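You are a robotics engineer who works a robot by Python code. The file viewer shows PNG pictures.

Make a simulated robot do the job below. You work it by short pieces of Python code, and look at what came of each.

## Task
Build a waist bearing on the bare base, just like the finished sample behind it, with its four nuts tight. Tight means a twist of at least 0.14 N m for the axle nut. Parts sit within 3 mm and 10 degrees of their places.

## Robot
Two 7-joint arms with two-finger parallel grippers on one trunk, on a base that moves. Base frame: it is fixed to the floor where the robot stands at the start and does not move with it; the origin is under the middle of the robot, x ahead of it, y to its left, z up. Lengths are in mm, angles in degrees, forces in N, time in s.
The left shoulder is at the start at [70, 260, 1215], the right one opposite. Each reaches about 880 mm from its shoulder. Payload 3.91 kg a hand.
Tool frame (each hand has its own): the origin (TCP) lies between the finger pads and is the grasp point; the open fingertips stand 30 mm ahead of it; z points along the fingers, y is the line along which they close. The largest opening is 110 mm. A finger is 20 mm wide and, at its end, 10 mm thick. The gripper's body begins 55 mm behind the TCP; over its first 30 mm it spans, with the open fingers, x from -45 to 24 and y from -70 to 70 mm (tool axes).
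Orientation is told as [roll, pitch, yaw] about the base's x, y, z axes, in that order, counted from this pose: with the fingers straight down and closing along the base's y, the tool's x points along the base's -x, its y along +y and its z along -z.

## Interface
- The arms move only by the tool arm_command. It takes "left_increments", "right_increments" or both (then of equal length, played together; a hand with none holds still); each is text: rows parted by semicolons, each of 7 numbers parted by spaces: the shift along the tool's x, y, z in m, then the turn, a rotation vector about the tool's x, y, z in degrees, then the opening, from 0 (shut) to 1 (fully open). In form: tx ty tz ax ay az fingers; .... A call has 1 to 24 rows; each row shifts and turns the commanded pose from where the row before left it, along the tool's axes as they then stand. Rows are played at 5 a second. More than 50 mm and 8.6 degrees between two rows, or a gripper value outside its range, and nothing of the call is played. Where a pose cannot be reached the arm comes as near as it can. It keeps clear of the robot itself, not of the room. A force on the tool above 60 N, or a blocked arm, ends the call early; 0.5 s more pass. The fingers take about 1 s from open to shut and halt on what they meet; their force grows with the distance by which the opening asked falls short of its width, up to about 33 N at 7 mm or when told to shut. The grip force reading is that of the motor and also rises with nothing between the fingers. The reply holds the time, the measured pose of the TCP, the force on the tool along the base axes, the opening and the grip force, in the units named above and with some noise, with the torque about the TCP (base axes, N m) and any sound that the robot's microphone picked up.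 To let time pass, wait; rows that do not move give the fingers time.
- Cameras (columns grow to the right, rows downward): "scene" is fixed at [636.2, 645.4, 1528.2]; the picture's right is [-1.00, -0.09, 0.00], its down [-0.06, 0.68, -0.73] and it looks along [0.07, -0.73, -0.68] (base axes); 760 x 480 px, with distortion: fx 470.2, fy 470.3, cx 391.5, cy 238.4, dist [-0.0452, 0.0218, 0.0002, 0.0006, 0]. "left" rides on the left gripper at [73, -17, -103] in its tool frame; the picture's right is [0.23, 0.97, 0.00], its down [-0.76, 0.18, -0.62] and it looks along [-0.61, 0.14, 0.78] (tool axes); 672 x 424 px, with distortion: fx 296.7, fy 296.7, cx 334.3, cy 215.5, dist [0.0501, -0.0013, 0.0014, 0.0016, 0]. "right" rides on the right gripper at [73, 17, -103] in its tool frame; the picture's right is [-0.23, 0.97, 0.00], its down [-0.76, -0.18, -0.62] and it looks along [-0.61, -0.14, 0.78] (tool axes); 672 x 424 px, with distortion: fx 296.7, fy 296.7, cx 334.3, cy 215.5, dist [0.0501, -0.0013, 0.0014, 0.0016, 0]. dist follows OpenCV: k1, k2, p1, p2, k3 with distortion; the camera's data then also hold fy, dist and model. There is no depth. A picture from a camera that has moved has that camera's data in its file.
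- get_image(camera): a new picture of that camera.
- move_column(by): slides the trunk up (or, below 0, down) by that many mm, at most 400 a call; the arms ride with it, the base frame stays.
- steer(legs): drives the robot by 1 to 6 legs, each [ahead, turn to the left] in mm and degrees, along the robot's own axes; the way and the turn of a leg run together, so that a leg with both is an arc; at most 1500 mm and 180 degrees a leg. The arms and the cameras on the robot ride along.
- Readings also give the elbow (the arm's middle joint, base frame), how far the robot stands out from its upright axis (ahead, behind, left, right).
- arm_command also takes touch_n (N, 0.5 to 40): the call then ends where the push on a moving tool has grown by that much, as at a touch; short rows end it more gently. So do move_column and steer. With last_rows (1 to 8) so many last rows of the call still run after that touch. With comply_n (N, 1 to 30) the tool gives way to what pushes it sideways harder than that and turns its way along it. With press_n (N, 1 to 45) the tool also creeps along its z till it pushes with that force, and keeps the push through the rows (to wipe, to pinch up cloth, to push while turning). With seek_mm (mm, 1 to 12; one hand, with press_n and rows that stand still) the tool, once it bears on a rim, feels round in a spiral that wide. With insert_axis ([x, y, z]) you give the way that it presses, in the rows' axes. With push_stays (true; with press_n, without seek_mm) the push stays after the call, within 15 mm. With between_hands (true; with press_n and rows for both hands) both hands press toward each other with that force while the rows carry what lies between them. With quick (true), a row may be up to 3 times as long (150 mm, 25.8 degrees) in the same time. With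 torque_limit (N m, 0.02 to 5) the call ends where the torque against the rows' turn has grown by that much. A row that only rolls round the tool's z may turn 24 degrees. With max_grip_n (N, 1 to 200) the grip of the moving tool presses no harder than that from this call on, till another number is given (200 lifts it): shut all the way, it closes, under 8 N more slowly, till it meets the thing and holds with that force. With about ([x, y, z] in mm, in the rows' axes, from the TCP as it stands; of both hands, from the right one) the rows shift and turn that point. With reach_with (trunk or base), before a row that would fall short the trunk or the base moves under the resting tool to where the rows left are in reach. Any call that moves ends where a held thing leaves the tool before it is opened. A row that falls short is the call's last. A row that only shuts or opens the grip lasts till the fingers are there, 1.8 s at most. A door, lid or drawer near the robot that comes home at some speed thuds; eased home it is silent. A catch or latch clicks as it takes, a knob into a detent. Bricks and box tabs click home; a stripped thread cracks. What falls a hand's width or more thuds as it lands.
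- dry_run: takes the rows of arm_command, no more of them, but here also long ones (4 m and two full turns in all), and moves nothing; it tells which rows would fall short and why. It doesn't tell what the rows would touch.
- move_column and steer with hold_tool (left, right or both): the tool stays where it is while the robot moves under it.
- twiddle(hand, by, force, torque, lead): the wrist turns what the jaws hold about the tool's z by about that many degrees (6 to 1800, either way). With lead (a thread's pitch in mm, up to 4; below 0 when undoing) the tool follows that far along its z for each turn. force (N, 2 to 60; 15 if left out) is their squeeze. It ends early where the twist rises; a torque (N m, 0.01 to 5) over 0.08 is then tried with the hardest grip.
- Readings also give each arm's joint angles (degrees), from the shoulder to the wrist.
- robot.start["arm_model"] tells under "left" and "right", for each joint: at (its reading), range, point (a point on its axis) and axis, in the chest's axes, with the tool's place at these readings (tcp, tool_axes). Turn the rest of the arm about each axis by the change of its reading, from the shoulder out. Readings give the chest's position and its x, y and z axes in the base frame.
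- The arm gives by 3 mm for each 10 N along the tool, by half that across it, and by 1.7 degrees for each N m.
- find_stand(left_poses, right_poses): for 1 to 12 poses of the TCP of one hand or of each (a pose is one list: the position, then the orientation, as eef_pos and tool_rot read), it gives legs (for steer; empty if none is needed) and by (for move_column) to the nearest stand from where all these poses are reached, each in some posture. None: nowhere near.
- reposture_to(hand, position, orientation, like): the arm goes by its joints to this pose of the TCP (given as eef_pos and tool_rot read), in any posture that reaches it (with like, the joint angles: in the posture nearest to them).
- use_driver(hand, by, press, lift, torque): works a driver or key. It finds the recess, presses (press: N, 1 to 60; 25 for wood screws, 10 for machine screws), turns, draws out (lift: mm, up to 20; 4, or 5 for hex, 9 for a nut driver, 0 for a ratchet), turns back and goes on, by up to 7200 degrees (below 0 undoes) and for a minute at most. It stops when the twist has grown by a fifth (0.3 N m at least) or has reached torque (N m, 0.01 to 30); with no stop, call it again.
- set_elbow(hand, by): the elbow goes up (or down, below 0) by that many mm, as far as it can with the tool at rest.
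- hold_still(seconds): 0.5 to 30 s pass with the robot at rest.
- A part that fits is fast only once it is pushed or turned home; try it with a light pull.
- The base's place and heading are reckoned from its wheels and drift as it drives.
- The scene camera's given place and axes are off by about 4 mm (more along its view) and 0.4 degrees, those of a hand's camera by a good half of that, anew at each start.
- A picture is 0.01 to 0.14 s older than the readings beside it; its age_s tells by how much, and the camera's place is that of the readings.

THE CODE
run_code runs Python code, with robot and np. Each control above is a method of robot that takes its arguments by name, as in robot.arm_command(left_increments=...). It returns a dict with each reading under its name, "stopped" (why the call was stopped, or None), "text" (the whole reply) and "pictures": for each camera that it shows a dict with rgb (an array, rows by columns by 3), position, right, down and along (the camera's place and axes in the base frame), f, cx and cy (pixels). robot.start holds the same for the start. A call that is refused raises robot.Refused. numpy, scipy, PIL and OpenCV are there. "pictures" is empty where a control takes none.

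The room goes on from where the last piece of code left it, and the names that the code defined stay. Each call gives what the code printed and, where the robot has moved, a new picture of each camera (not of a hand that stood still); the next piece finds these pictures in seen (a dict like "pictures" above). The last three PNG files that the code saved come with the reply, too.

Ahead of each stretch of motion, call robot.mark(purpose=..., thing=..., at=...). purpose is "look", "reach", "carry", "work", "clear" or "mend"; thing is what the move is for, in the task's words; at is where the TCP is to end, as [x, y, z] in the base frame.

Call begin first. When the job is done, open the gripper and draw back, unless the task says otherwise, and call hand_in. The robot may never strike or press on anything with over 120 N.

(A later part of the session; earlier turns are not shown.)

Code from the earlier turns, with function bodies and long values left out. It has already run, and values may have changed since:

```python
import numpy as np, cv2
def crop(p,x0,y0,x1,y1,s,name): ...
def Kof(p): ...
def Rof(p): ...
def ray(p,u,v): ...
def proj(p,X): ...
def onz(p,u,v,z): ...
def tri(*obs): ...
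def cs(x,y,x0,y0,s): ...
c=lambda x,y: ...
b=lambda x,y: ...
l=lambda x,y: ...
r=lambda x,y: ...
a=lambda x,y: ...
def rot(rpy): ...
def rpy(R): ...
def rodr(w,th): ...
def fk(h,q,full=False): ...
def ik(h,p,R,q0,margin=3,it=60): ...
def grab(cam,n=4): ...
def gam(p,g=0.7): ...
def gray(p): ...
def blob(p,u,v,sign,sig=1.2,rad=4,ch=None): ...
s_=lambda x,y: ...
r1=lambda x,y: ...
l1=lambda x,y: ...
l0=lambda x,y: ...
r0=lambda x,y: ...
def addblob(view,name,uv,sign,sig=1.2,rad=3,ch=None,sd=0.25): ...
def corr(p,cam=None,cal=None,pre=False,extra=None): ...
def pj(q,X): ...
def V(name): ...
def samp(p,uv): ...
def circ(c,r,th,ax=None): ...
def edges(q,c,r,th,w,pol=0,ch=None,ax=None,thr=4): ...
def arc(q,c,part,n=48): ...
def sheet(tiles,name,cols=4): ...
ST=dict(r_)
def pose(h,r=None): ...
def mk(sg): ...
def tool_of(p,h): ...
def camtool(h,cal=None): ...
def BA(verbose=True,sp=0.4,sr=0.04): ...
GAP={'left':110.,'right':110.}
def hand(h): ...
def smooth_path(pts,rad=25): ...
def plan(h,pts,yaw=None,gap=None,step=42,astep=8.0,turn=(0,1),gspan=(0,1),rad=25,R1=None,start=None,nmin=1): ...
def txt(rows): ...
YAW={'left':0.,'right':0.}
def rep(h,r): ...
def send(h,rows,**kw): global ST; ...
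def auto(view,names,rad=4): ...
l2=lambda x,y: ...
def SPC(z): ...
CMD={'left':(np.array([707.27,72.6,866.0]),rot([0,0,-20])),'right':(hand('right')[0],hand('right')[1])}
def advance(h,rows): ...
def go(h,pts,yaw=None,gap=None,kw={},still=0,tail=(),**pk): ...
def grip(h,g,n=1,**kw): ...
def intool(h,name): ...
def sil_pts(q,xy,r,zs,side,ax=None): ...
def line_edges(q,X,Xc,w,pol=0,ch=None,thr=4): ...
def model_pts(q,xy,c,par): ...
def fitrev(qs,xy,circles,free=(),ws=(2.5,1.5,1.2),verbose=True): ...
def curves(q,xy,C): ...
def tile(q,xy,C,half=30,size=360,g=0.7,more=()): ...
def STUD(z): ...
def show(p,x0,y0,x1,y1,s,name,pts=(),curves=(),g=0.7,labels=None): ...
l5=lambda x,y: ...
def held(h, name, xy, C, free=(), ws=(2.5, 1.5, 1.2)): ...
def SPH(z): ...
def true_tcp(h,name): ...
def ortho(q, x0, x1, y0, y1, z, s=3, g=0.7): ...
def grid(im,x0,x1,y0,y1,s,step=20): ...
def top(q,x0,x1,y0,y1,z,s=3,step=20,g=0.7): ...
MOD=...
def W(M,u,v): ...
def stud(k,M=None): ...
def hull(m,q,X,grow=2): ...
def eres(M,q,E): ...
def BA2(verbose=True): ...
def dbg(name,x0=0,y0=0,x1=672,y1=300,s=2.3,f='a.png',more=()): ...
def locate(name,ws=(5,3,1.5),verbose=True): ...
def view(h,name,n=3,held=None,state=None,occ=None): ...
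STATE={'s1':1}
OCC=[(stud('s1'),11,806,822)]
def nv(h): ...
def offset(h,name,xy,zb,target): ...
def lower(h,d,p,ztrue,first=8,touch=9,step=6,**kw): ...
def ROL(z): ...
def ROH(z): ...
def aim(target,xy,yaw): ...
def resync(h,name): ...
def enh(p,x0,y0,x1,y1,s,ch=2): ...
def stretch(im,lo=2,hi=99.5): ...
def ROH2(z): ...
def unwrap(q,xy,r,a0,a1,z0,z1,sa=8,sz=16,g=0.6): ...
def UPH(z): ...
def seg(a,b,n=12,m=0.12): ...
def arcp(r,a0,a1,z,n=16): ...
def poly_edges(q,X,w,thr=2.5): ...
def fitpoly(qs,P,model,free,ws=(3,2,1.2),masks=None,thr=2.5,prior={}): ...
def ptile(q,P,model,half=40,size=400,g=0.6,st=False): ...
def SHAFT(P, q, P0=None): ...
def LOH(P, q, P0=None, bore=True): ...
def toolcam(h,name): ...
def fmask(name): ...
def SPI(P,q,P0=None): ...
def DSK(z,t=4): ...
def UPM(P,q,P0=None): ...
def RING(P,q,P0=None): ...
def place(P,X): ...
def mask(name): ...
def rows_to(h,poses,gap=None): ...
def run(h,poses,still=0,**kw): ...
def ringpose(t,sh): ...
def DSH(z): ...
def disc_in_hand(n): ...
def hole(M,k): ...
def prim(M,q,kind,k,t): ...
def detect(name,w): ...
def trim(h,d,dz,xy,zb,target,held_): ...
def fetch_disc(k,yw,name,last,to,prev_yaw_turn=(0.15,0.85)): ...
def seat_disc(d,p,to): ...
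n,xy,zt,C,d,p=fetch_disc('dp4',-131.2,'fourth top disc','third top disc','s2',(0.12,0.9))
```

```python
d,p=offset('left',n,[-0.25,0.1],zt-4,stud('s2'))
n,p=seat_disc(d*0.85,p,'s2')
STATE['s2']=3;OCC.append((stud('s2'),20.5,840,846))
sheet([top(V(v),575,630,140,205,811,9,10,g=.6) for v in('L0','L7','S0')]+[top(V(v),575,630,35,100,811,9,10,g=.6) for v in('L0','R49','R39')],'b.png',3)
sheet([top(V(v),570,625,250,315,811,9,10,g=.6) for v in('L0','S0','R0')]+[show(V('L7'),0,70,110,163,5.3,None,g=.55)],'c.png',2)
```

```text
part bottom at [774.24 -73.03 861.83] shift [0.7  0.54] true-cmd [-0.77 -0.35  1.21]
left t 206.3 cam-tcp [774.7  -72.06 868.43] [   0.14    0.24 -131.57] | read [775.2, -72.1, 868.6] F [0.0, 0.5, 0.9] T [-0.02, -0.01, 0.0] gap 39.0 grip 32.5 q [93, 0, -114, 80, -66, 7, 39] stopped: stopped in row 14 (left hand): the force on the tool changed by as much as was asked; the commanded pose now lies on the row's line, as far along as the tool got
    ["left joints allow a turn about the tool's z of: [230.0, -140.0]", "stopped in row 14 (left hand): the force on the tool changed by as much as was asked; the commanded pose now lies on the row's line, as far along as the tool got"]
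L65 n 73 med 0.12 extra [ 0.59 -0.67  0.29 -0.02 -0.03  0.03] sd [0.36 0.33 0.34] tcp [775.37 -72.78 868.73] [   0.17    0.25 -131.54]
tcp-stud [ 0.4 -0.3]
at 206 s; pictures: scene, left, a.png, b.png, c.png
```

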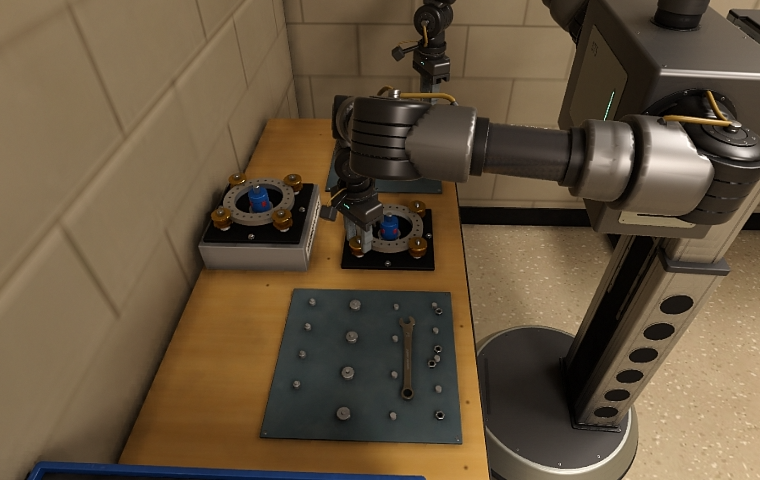

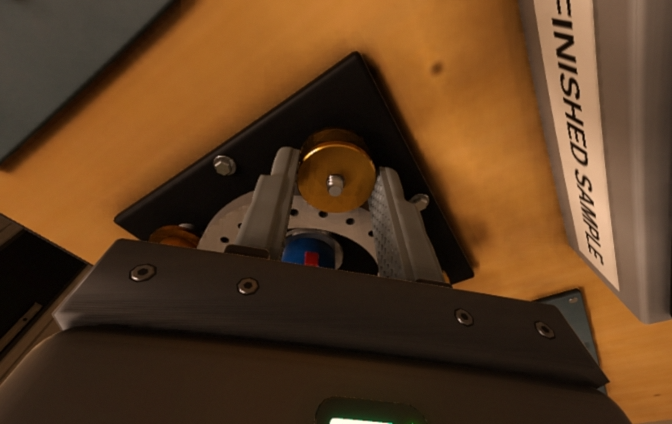

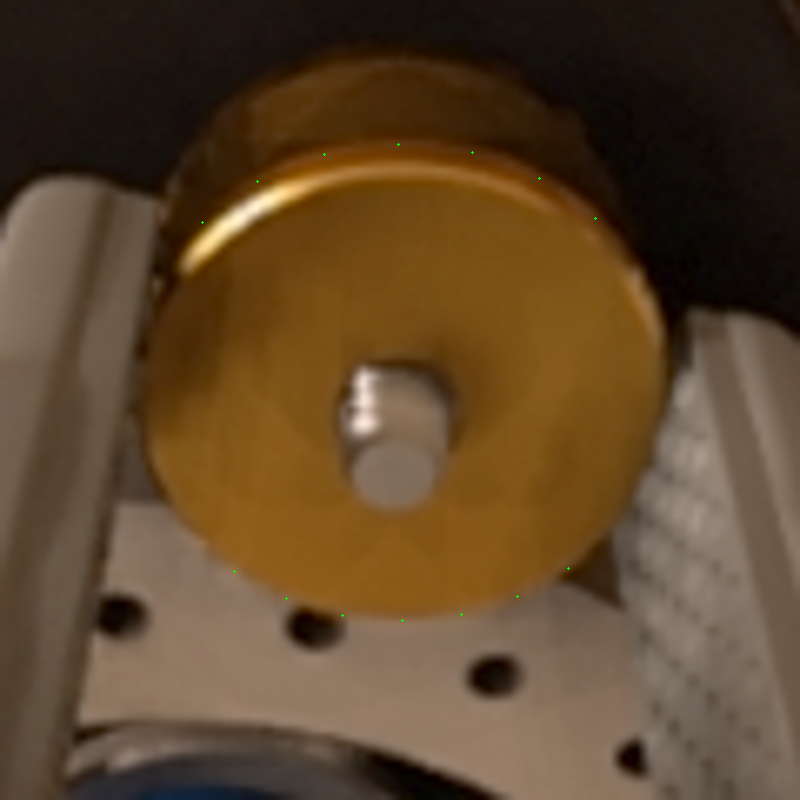

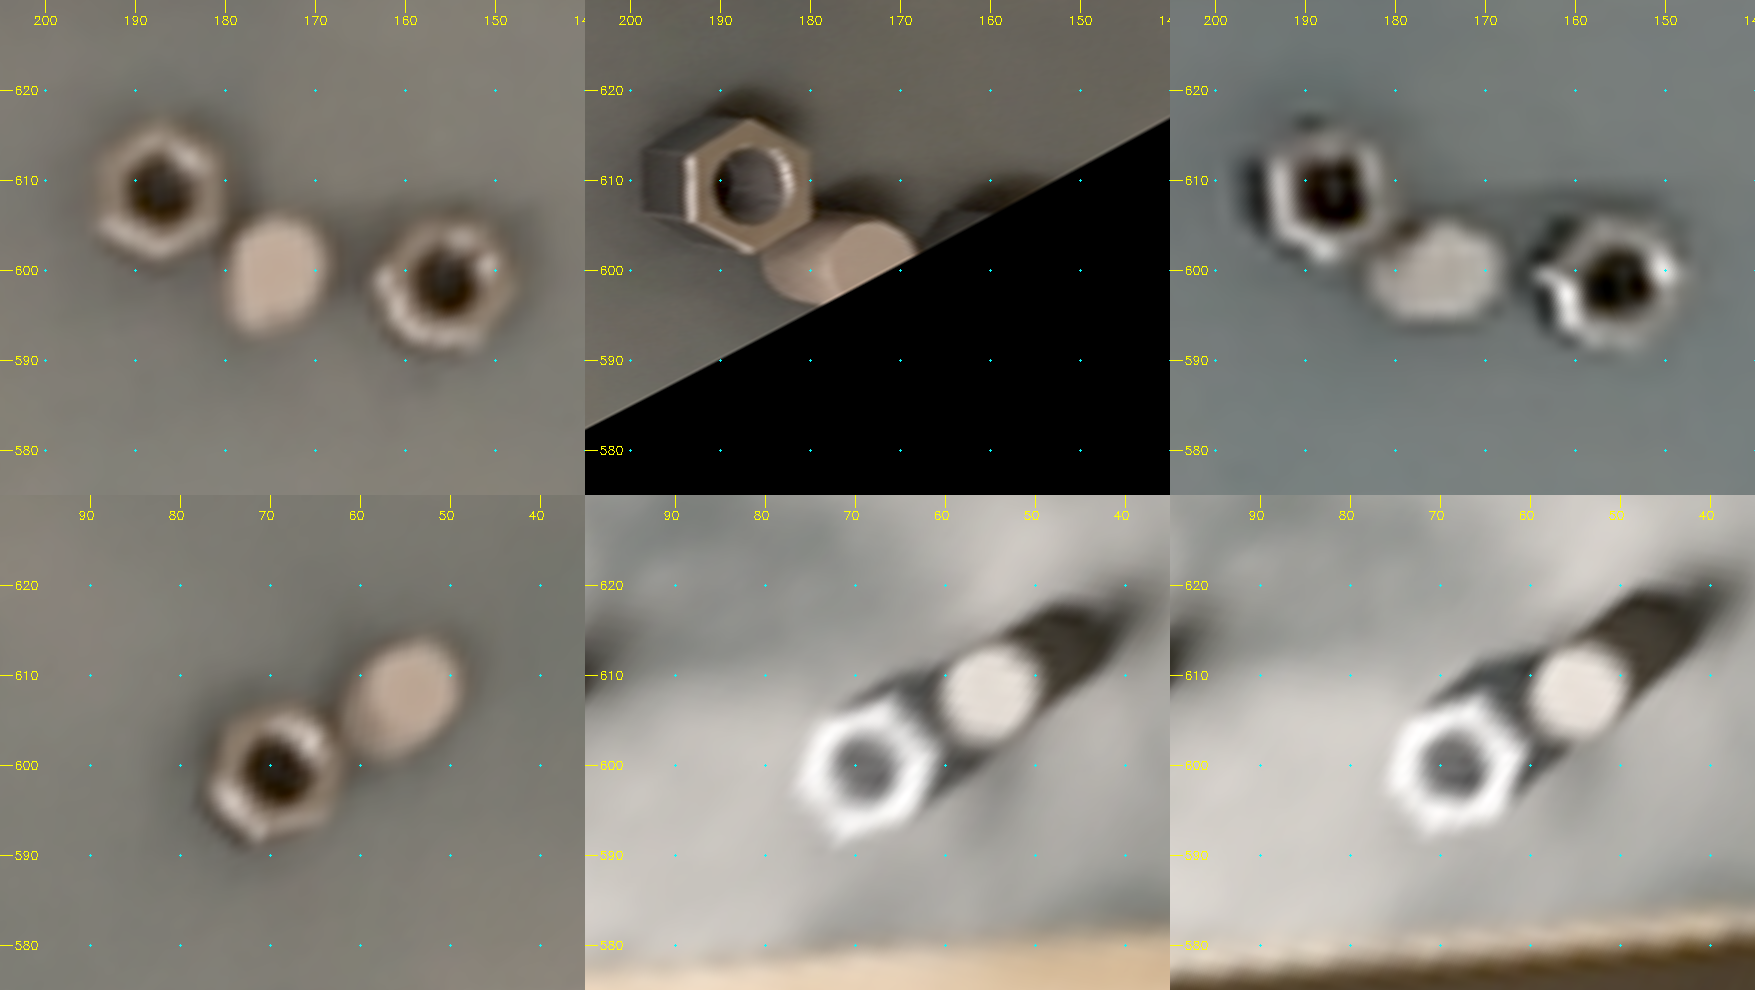

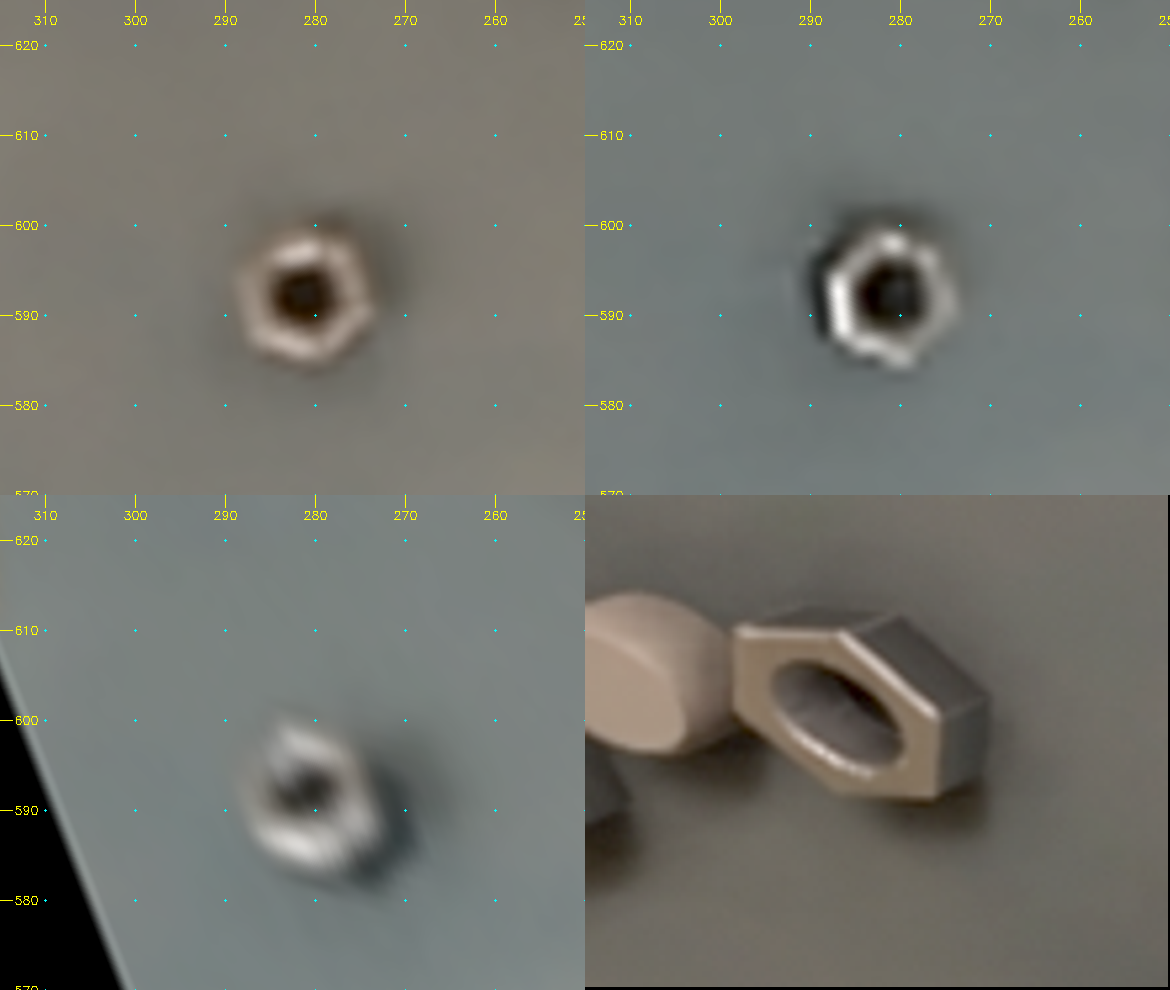

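```python
def NUT(P,q,P0=None):  # z top; flat normal along local +x
    a=P['a'];Rc=a/np.cos(np.pi/6);cs_=[[Rc*np.cos(np.radians(30+60*k)),Rc*np.sin(np.radians(30+60*k)),0] for k in range(7)]
    return [seg(cs_[k],cs_[k+1],7,0.18) for k in range(6)]+[arcp(P['r'],0,345,0,24)]
N0=dict(x=609.2,y=186.9,z=811.,th=30.,a=6.4,r=4.2)
N3=fitpoly([V('L7')],N0,NUT,['x','y','th','a','r'],ws=(4,2.5,1.5))
NUTS={}
for k,x,y,th in(('n1',599.3,69,13),('n2',598.7,155.5,0),('n3',609,187,30),('n4',592.3,281.3,48)):
    NUTS[k]=fitpoly([V('L0'),V('S0')],dict(N3,x=x,y=y,th=th),NUT,['x','y','th'],ws=(1.5,1.2,1.0))
x,y=NUTS['n4']['x'],NUTS['n4']['y'];c0=CMD['left'][0];yw=-42
pts=[[c0[0],c0[1],912],[x,y,895],[x,y,856]]
rows,_,_=plan('left',pts,yw,26,start=CMD['left'],turn=(0.12,0.9),rad=22);dr=robot.dry_run(left_increments=txt(rows))['text'];print(len(rows),dr);assert 'every row' in dr
robot.mark(purpose='clear',thing='fourth top disc',at=[c0[0],c0[1],905])
grip('left',49)
robot.mark(purpose='reach',thing='first nut',at=[x,y,836])
go('left',pts,yaw=yw,gap=26,gspan=(0.3,0.7),turn=(0.12,0.9),rad=22,still=1)
n=nv('left');q=view('left',n);p,R=true_tcp('left',n);print(p,rpy(R))
NP=fitpoly([q],NUTS['n4'],NUT,['x','y','th'],ws=(4,2.5,1.5),masks=[fmask(n)])
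sheet([ptile(V('L7'),N3,NUT,36,600),ptile(q,NP,NUT,36,600)],'a.png',2)
```

```text
{'x': 609.27, 'y': 186.73, 'z': 811.0, 'th': 30.66, 'a': 6.62, 'r': 4.22} med 0.14 n 71
{'x': 599.05, 'y': 69.35, 'z': 811.0, 'th': 11.27, 'a': 6.62, 'r': 4.22} med 0.22 n 110
{'x': 598.36, 'y': 155.65, 'z': 811.0, 'th': -8.95, 'a': 6.62, 'r': 4.22} med 0.18 n 107
{'x': 608.5, 'y': 187.34, 'z': 811.0, 'th': 29.99, 'a': 6.62, 'r': 4.22} med 0.14 n 109
{'x': 592.03, 'y': 281.22, 'z': 811.0, 'th': 43.99, 'a': 6.62, 'r': 4.22} med 0.13 n 116
21 every row is in reach
left t 207.1 cam-tcp [774.92 -72.15 868.22] [   0.13    0.26 -131.56] | read [775.4, -72.2, 868.4] F [-0.1, 0.4, 0.4] T [0.0, 0.03, -0.03] gap 48.7 grip 0.1 q [93, 0, -114, 80, -66, 7, 39] stopped: None
    ["left joints allow a turn about the tool's z of: [230.0, -140.0]"]
left t 211.7 cam-tcp [593.25 281.1  855.36] [  0.07  -0.03 -42.52] | read [594.1, 282.4, 854.6] F [-0.1, 0.6, -0.7] T [0.03, 0.04, 0.02] gap 25.9 grip 0.0 q [93, 63, -120, 128, -68, -15, 110] stopped: None
    ["left joints allow a turn about the tool's z of: [280.0, -60.0]"]
[593.7 281.7 855. ] [  0.1  -0.  -42.5]
{'x': 592.31, 'y': 280.19, 'z': 811.0, 'th': 42.58, 'a': 6.62, 'r': 4.22} med 0.17 n 66
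at 212 s; pictures: scene, left, a.png
```

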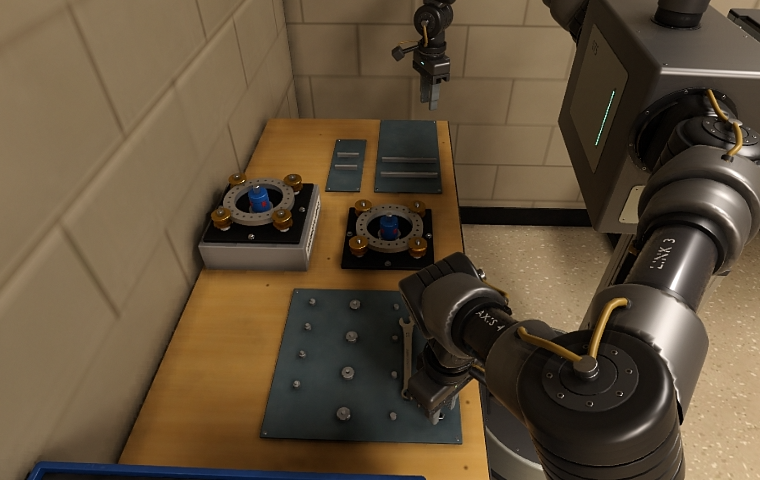

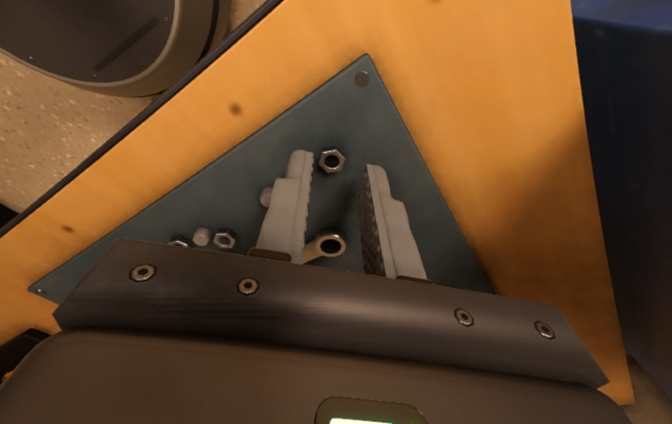

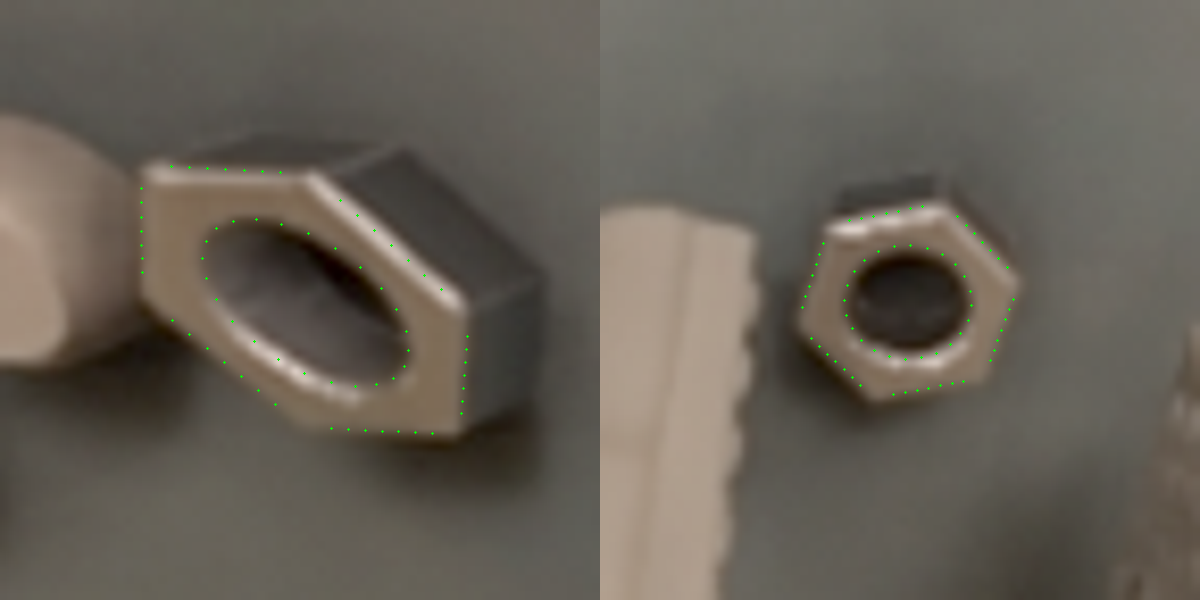

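```python
from PIL import Image
ps=robot.get_image(camera='scene')['pictures']['scene']; Image.fromarray(ps['rgb']).resize((1520,960),Image.LANCZOS).save('s.png')
pl=robot.get_image(camera='left')['pictures']['left']; Image.fromarray(pl['rgb']).resize((1344,848),Image.LANCZOS).save('l.png')
print(true_tcp('left',n)[0], rpy(true_tcp('left',n)[1]), N3)
```

```text
[593.7 281.7 855. ] [  0.1  -0.  -42.5] {'x': 609.2694487428979, 'y': 186.7278402131264, 'z': 811.0, 'th': 30.658699874605045, 'a': 6.620552365343901, 'r': 4.2247693584883335}
at 212 s; pictures: s.png, l.png
```

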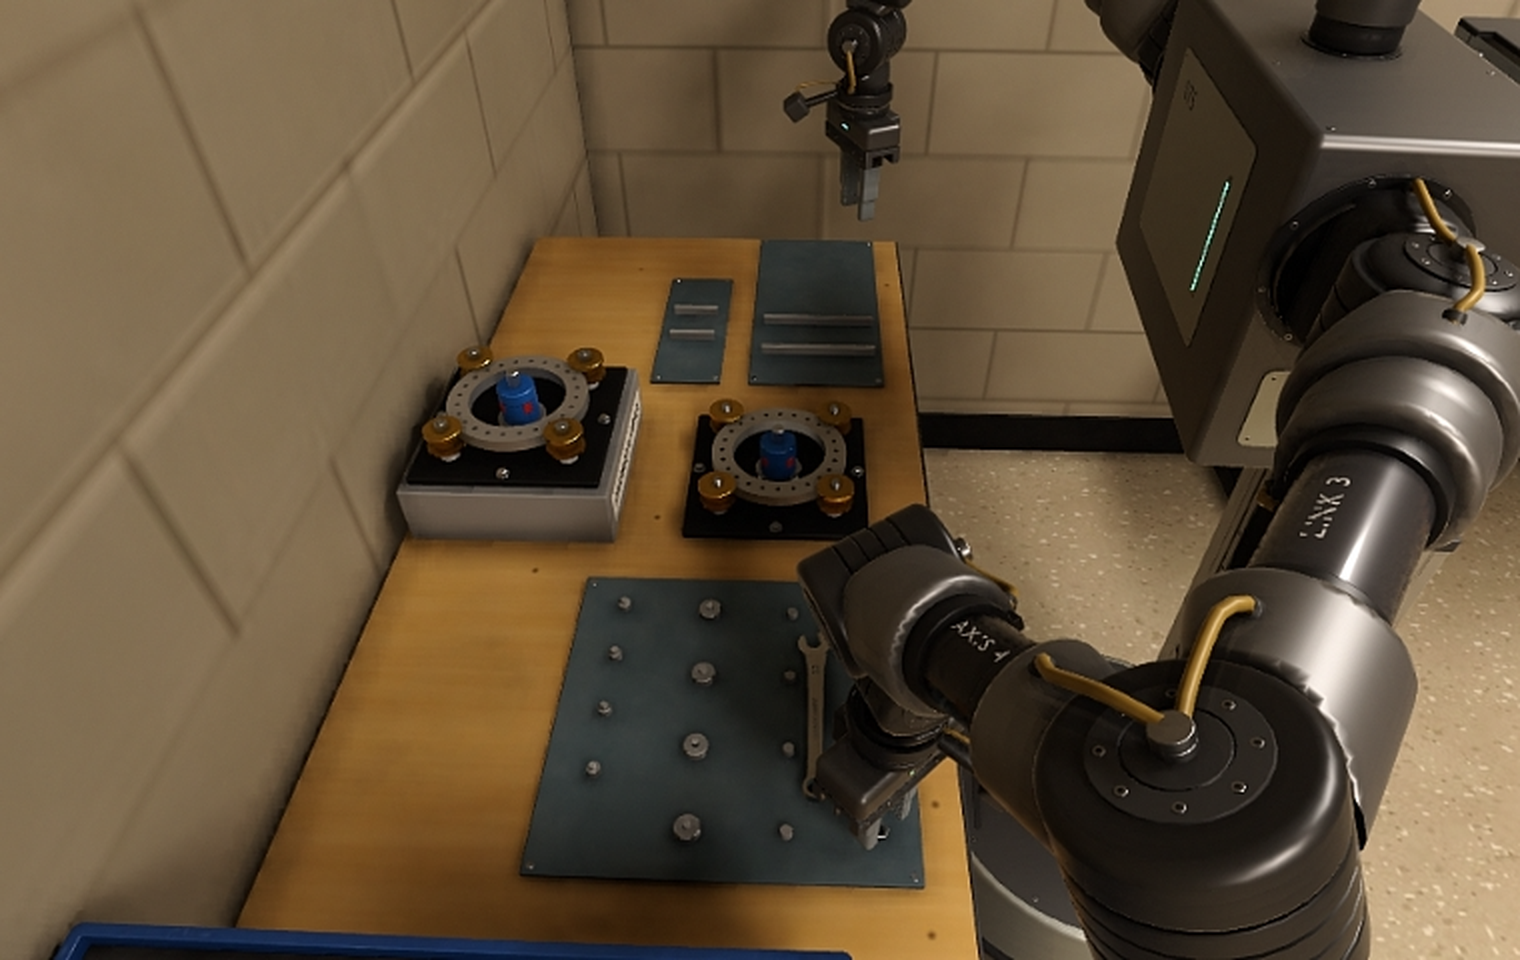

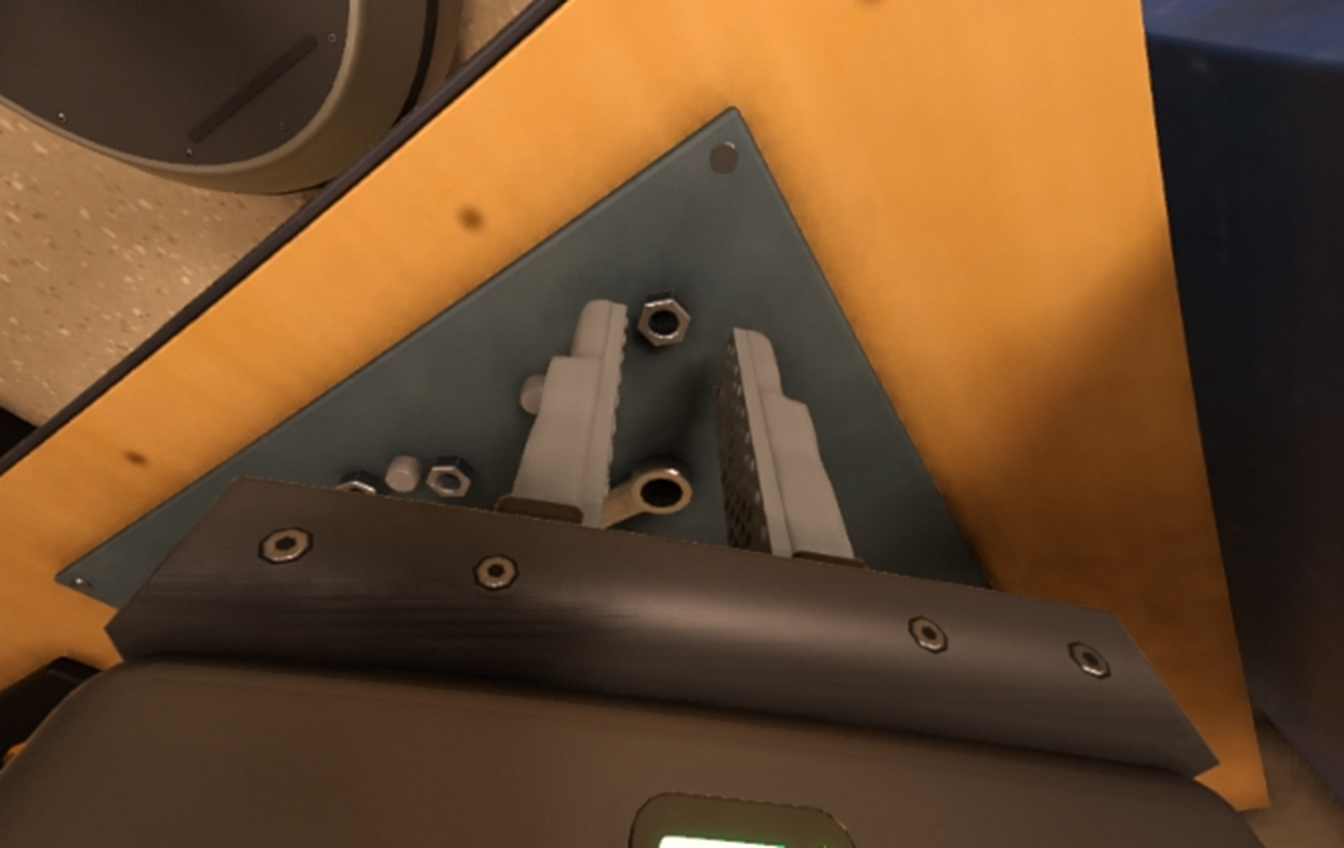

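```python
h='left'
p,R=true_tcp(h,n);c0=CMD[h][0]
d=np.array([NP['x'],NP['y'],836.3])-p
robot.mark(purpose='reach',thing='first nut',at=[592.3,280.2,836.3])
r=go(h,[c0+[d[0],d[1],-9],c0+d],yaw=-47,step=7,rad=3,tail=[0],kw=dict(touch_n=12))
n=nv(h);view(h,n)
q=toolcam(h,n)
PH=fitpoly([q],dict(NP,x=0,y=0,z=-25.3,th=90),NUT,['x','y','th'],masks=[fmask(n)])
sheet([ptile(q,PH,NUT,30,500),ptile(q,PH,lambda P,q:[],30,500)],'a.png',2)
```

```text
left t 213.7 cam-tcp [591.67 281.22 835.48] [  0.32  -0.22 -47.39] | read [592.8, 281.6, 836.4] F [-0.1, 0.5, 0.0] T [-0.02, 0.02, 0.02] gap 12.2 grip 33.1 q [92, 62, -122, 127, -64, -18, 103] stopped: None
    ["left joints allow a turn about the tool's z of: [270.0, -60.0]"]
{'x': 0.56, 'y': 0.34, 'z': -25.3, 'th': 93.17, 'a': 6.62, 'r': 4.22} med 0.14 n 20
at 214 s; pictures: scene, left, a.png
```

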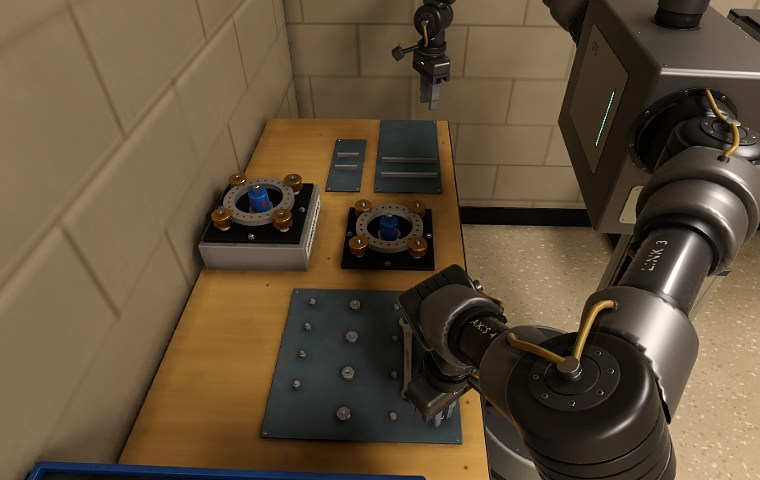

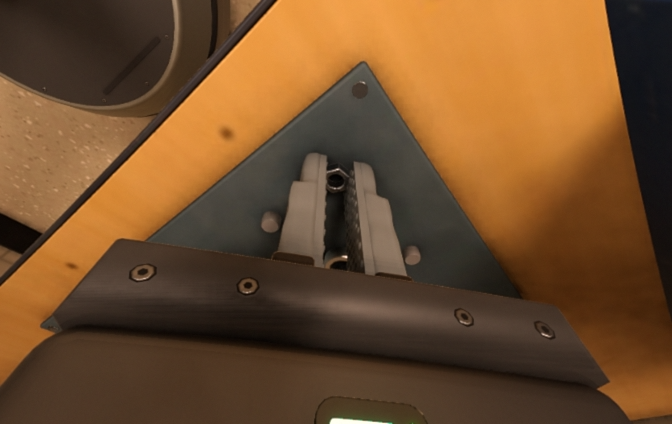

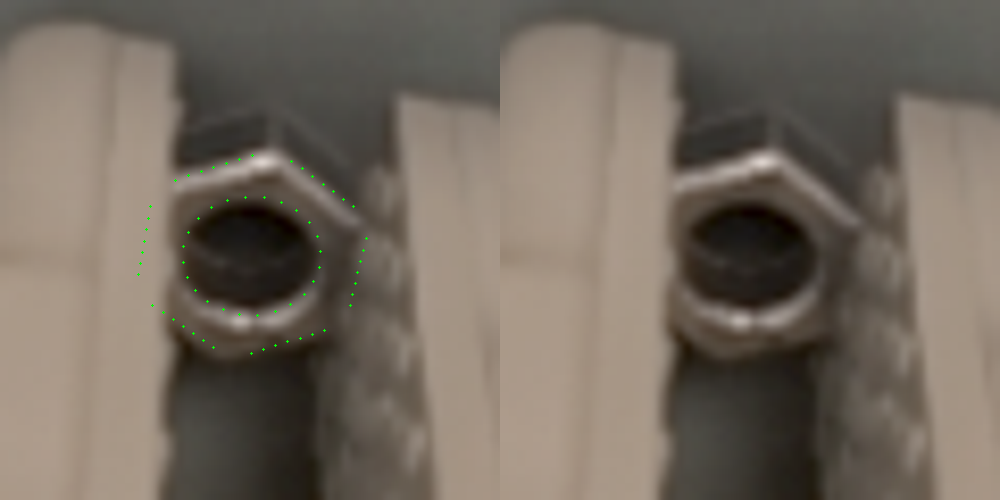

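```python
t=aim(stud('s1')[:2],[0.7,0.2],-47);print(t,stud('s1'))
c0=CMD[h][0]
pts=[[c0[0]+2,c0[1]-2,878],[625,60,900],[t[0],t[1],902],[t[0],t[1],894]]
rows,_,_=plan(h,pts,yaw=-47,start=CMD[h],rad=25)
dr=robot.dry_run(left_increments=txt(rows));print(len(rows),dr['text'])
```

```text
[649.4 -80.5] [650.  -80.8]
14 every row is in reach
at 214 s; pictures: scene
```

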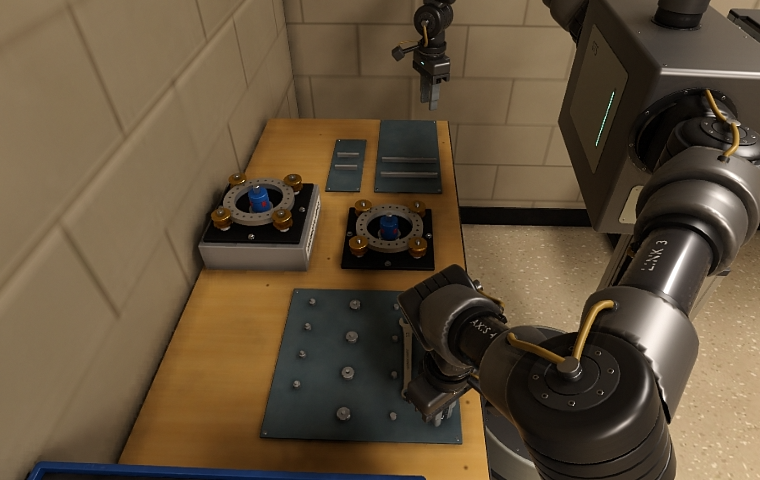

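```python
robot.mark(purpose='carry',thing='first nut',at=[float(t[0]),float(t[1]),885])
r=go(h,pts,yaw=-47,rad=25,still=1)
n=nv(h);view(h,n,held=(9,-32,-25));locate(n)
q=toolcam(h,n)
PH=fitpoly([q],dict(PH,th=90),NUT,['x','y'],masks=[fmask(n)])
d,p=offset(h,n,[PH['x'],PH['y']],-31.5,stud('s1'))
def CIR(P,q,P0=None): return [arcp(P['r'],0,345,0,24)]
sx=stud('s1')
sheet([ptile(q,PH,NUT,30,500),ptile(V(n),dict(x=sx[0],y=sx[1],z=853.4,th=0,r=3.3),CIR,30,500)],'a.png',2)
```

```text
left t 217.0 cam-tcp [648.55 -81.81 892.68] [  0.23  -0.16 -47.3 ] | read [649.3, -79.7, 892.8] F [-0.2, 0.0, 0.6] T [-0.05, -0.01, -0.01] gap 12.2 grip 33.2 q [95, 2, -109, 110, -71, -2, 150] stopped: None
    ["left joints allow a turn about the tool's z of: [330.0, -20.0]"]
L68 n 109 med 0.07 extra [ 0.29  1.14 -0.19  0.01 -0.01 -0.06] sd [0.33 0.35 0.26] tcp [648.82 -80.72 892.5 ] [  0.25  -0.16 -47.36]
{'x': 0.92, 'y': 1.98, 'z': -25.3, 'th': 90, 'a': 6.62, 'r': 4.22} med 0.07 n 13
part bottom at [651.06 -80.03 861.01] shift [-1.02 -0.79] true-cmd [-0.59 -0.27 -1.5 ]
at 217 s; pictures: scene, left, a.png
```

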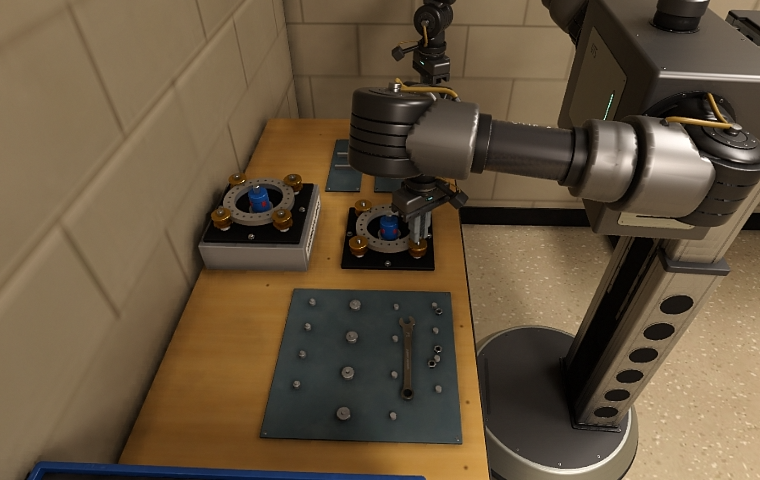

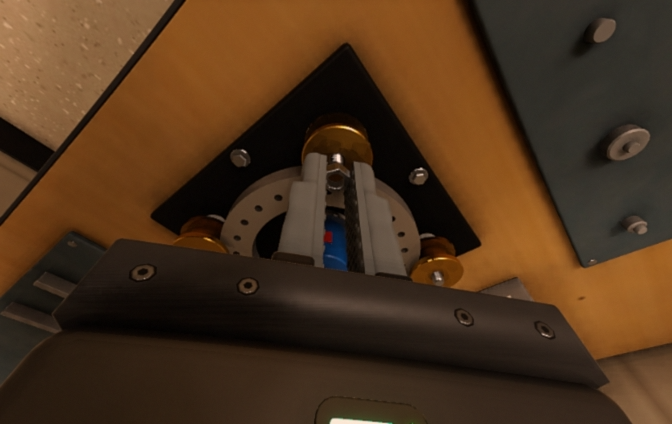

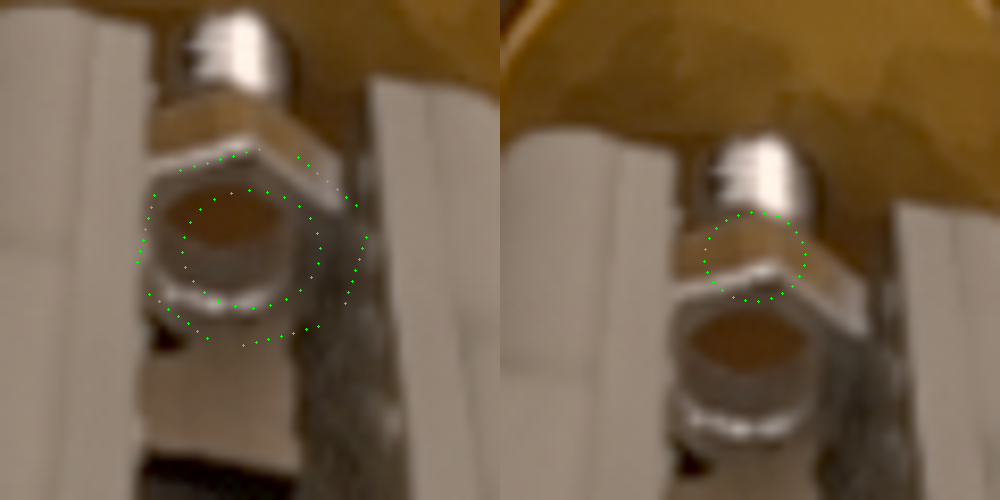

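```python
P1=dict(PH,x=0.8,y=0.0,th=90)
sheet([ptile(V('L66'),NP,NUT,22,440),ptile(toolcam(h,'L67'),P1,NUT,22,440),ptile(toolcam(h,'L68'),P1,NUT,22,440)],'a.png',3)
print(pj(q,[[0,0,-25.3],[1,0,-25.3],[0,1,-25.3],[0,0,-26.3]]))
```

```text
[[335.3 179.3]
 [334.9 180.9]
 [337.2 179.7]
 [335.3 178.3]]
at 217 s; pictures: a.png
```

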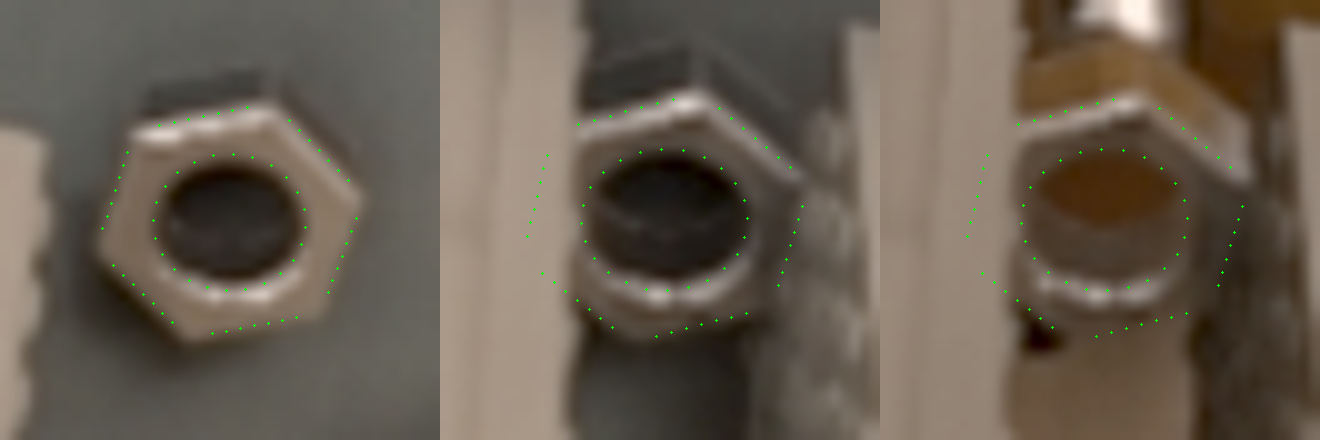

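```python
XY=[0.6,0.25]
d,p=offset(h,n,XY,-31.5,stud('s1'))
r=lower(h,d*0.9,p,882.0,first=4,touch=4,step=2.5)
n=nv(h);view(h,n,held=(9,-32,-25));locate(n)
d,p=offset(h,n,XY,-31.5,stud('s1'))
q=toolcam(h,n);P1=dict(PH,x=XY[0],y=XY[1],th=90)
sheet([ptile(q,P1,NUT,30,500),ptile(V(n),dict(x=sx[0],y=sx[1],z=853.4,th=0,r=3.3),CIR,30,500)],'a.png',2)
```

```text
part bottom at [649.57 -80.97 861.  ] shift [0.46 0.14] true-cmd [-0.59 -0.27 -1.5 ]
left t 218.8 cam-tcp [649.52 -81.07 884.16] [  0.42  -0.1  -47.44] | read [649.4, -81.1, 883.6] F [-0.6, -0.1, 0.2] T [0.0, -0.02, -0.02] gap 12.2 grip 32.7 q [94, 2, -109, 110, -71, -3, 149] stopped: stopped in row 6 (left hand): the force on the tool changed by as much as was asked; the commanded pose now lies on the row's line, as far along as the tool got
    ["left joints allow a turn about the tool's z of: [330.0, -20.0]", "stopped in row 6 (left hand): the force on the tool changed by as much as was asked; the commanded pose now lies on the row's line, as far along as the tool got"]
L69 n 106 med 0.06 extra [-0.14  0.39 -0.28 -0.01  0.    0.03] sd [0.3  0.33 0.25] tcp [649.4  -80.66 883.89] [  0.41  -0.11 -47.42]
part bottom at [650.19 -80.82 852.39] shift [-0.16 -0.  ] true-cmd [-0.12  0.41 -0.27]
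at 219 s; pictures: scene, left, a.png
```

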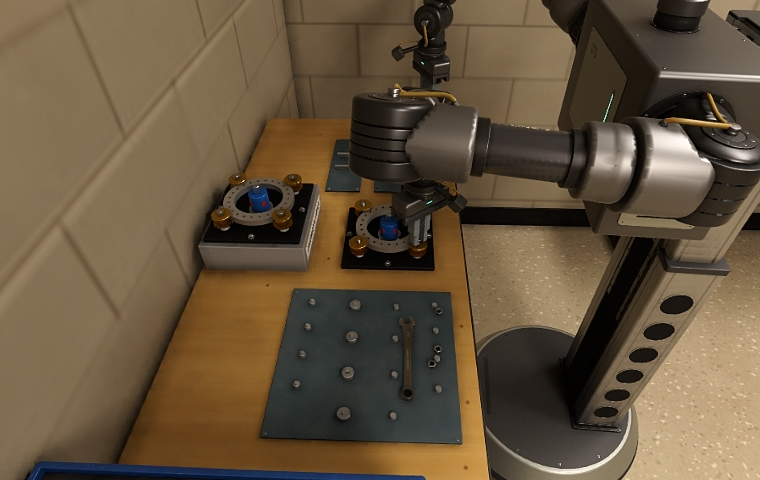

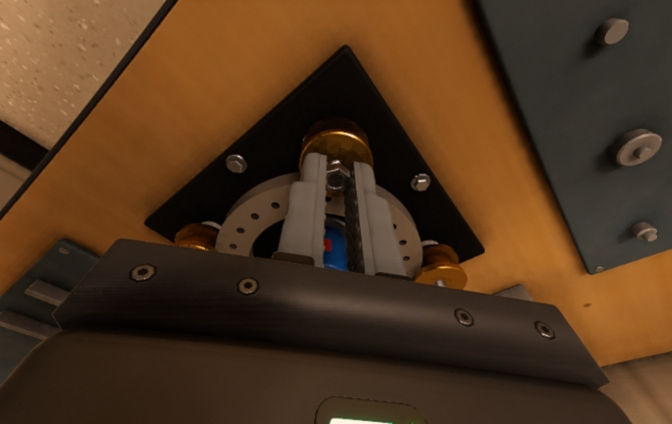

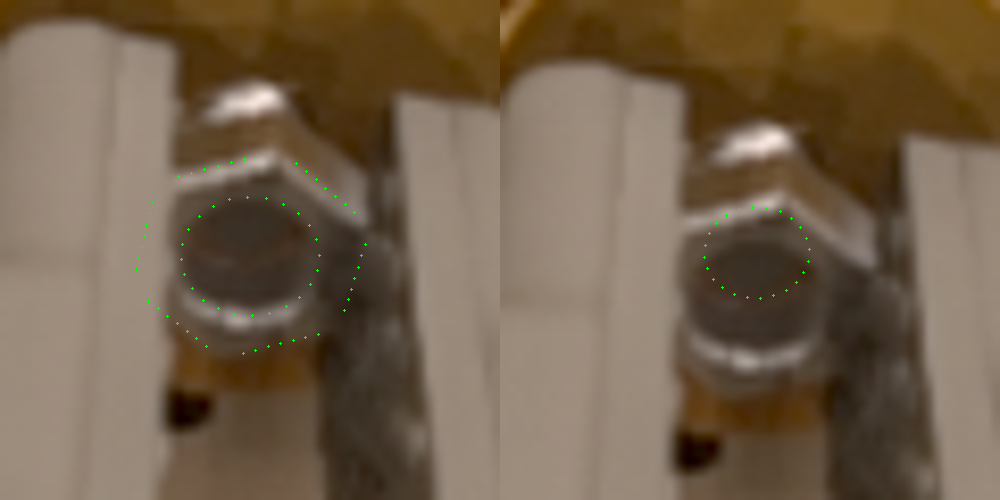

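```python
robot.mark(purpose='work',thing='first nut',at=[649.4,-80.7,877])
def sync(h,r,gap=None):
    global ST
    ST=r;CMD[h]=hand(h);y=rpy(CMD[h][1])[2]
    if gap is not None: GAP[h]=gap
    return y
def start_thread(h,xy,deg=288,press=6,tl=0.15):
    k=int(np.ceil(deg/24));rows=[np.r_[0,0,0,0,0,deg/k,0]]*k
    r=send(h,rows,press_n=press,torque_limit=tl,about=[-xy[0],xy[1],31])
    y=sync(h,r);y1=YAW[h]-deg;YAW[h]=y1+((y-y1+180)%360-180);return r
try:
    r=start_thread(h,XY)
    print(r['text'])
except robot.Refused as e: print('refused',e)
```

```text
left t 222.2 cam-tcp [649.85 -81.03 882.11] [-0.09 -0.35 24.35] | read [649.7, -81.7, 883.0] F [0.1, 1.4, 6.0] T [-0.02, 0.05, 0.02] gap 12.2 grip 33.2 q [107, -5, -128, 111, -48, 2, -134] stopped: None
    ["left joints allow a turn about the tool's z of: [40.0, -310.0]"]
time_s: 222.2
left_eef_pos: [649.7, -81.7, 883.0]
left_tool_rot: [-0.1, -0.4, 24.4]
left_force: [0.1, 1.4, 6.0]
left_ft_torque: [-0.02, 0.05, 0.02]
left_finger_gap: 12.2
left_gripper_force: 33.2
left_joint angles: [106.8, -5.0, -127.6, 111.3, -48.3, 2.5, -134.0]
left_elbow: [671.0, 95.6, 1300.7]
right_eef_pos: [647.6, -490.5, 984.5]
right_tool_rot: [-0.2, 0.1, -150.2]
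right_force: [0.8, -0.3, 0.2]
right_ft_torque: [-0.01, -0.03, -0.01]
right_finger_gap: 35.4
right_gripper_force: 0.1
right_joint angles: [117.9, 58.5, -121.0, 126.8, -75.9, 7.4, -54.5]
right_elbow: [511.6, -673.3, 1302.2]
left joints allow a turn about the tool's z of: [40.0, -310.0]
trunk travel left (down, up): [-723.0, 217.0]
robot x, y, heading: [237.0, -108.0, 0.0]
stands out: [507.0, 284.0, 323.0, 645.0]
chest position: [238.7, -109.3, 1213.7]
chest axes: [[1.0, 0.0004, 0.0003], [-0.0004, 1.0, 0.0], [-0.0003, 0.0, 1.0]]
at 222 s; pictures: scene, left
```

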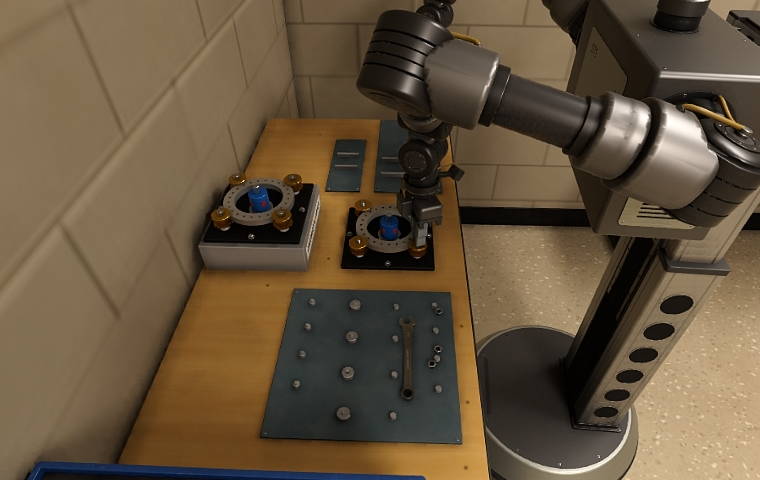

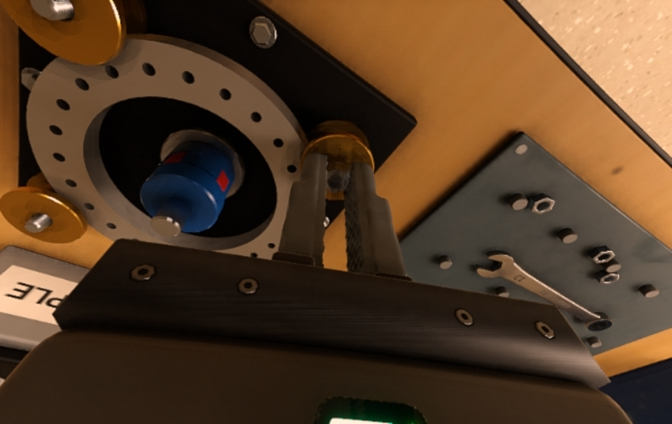

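```python
n=nv(h);view(h,n,held=(9,-32,-25));locate(n)
d,p=offset(h,n,XY,-31.5,stud('s1'))
q=toolcam(h,n)
u,v=335,175
sheet([show(V(k),u-45,v-50,u+45,v+40,6,None,g=0.5)[:540,:540] for k in ('L69',n)],'a.png',2)
```

```text
L70 n 152 med 0.09 extra [-0.83 -0.64  0.59  0.11 -0.06  0.02] sd [0.26 0.26 0.22] tcp [649.11 -81.45 882.86] [-0.01 -0.45 24.37]
part bottom at [649.78 -80.88 851.36] shift [0.25 0.05] true-cmd [-0.73 -0.42  0.74]
at 222 s; pictures: a.png
```

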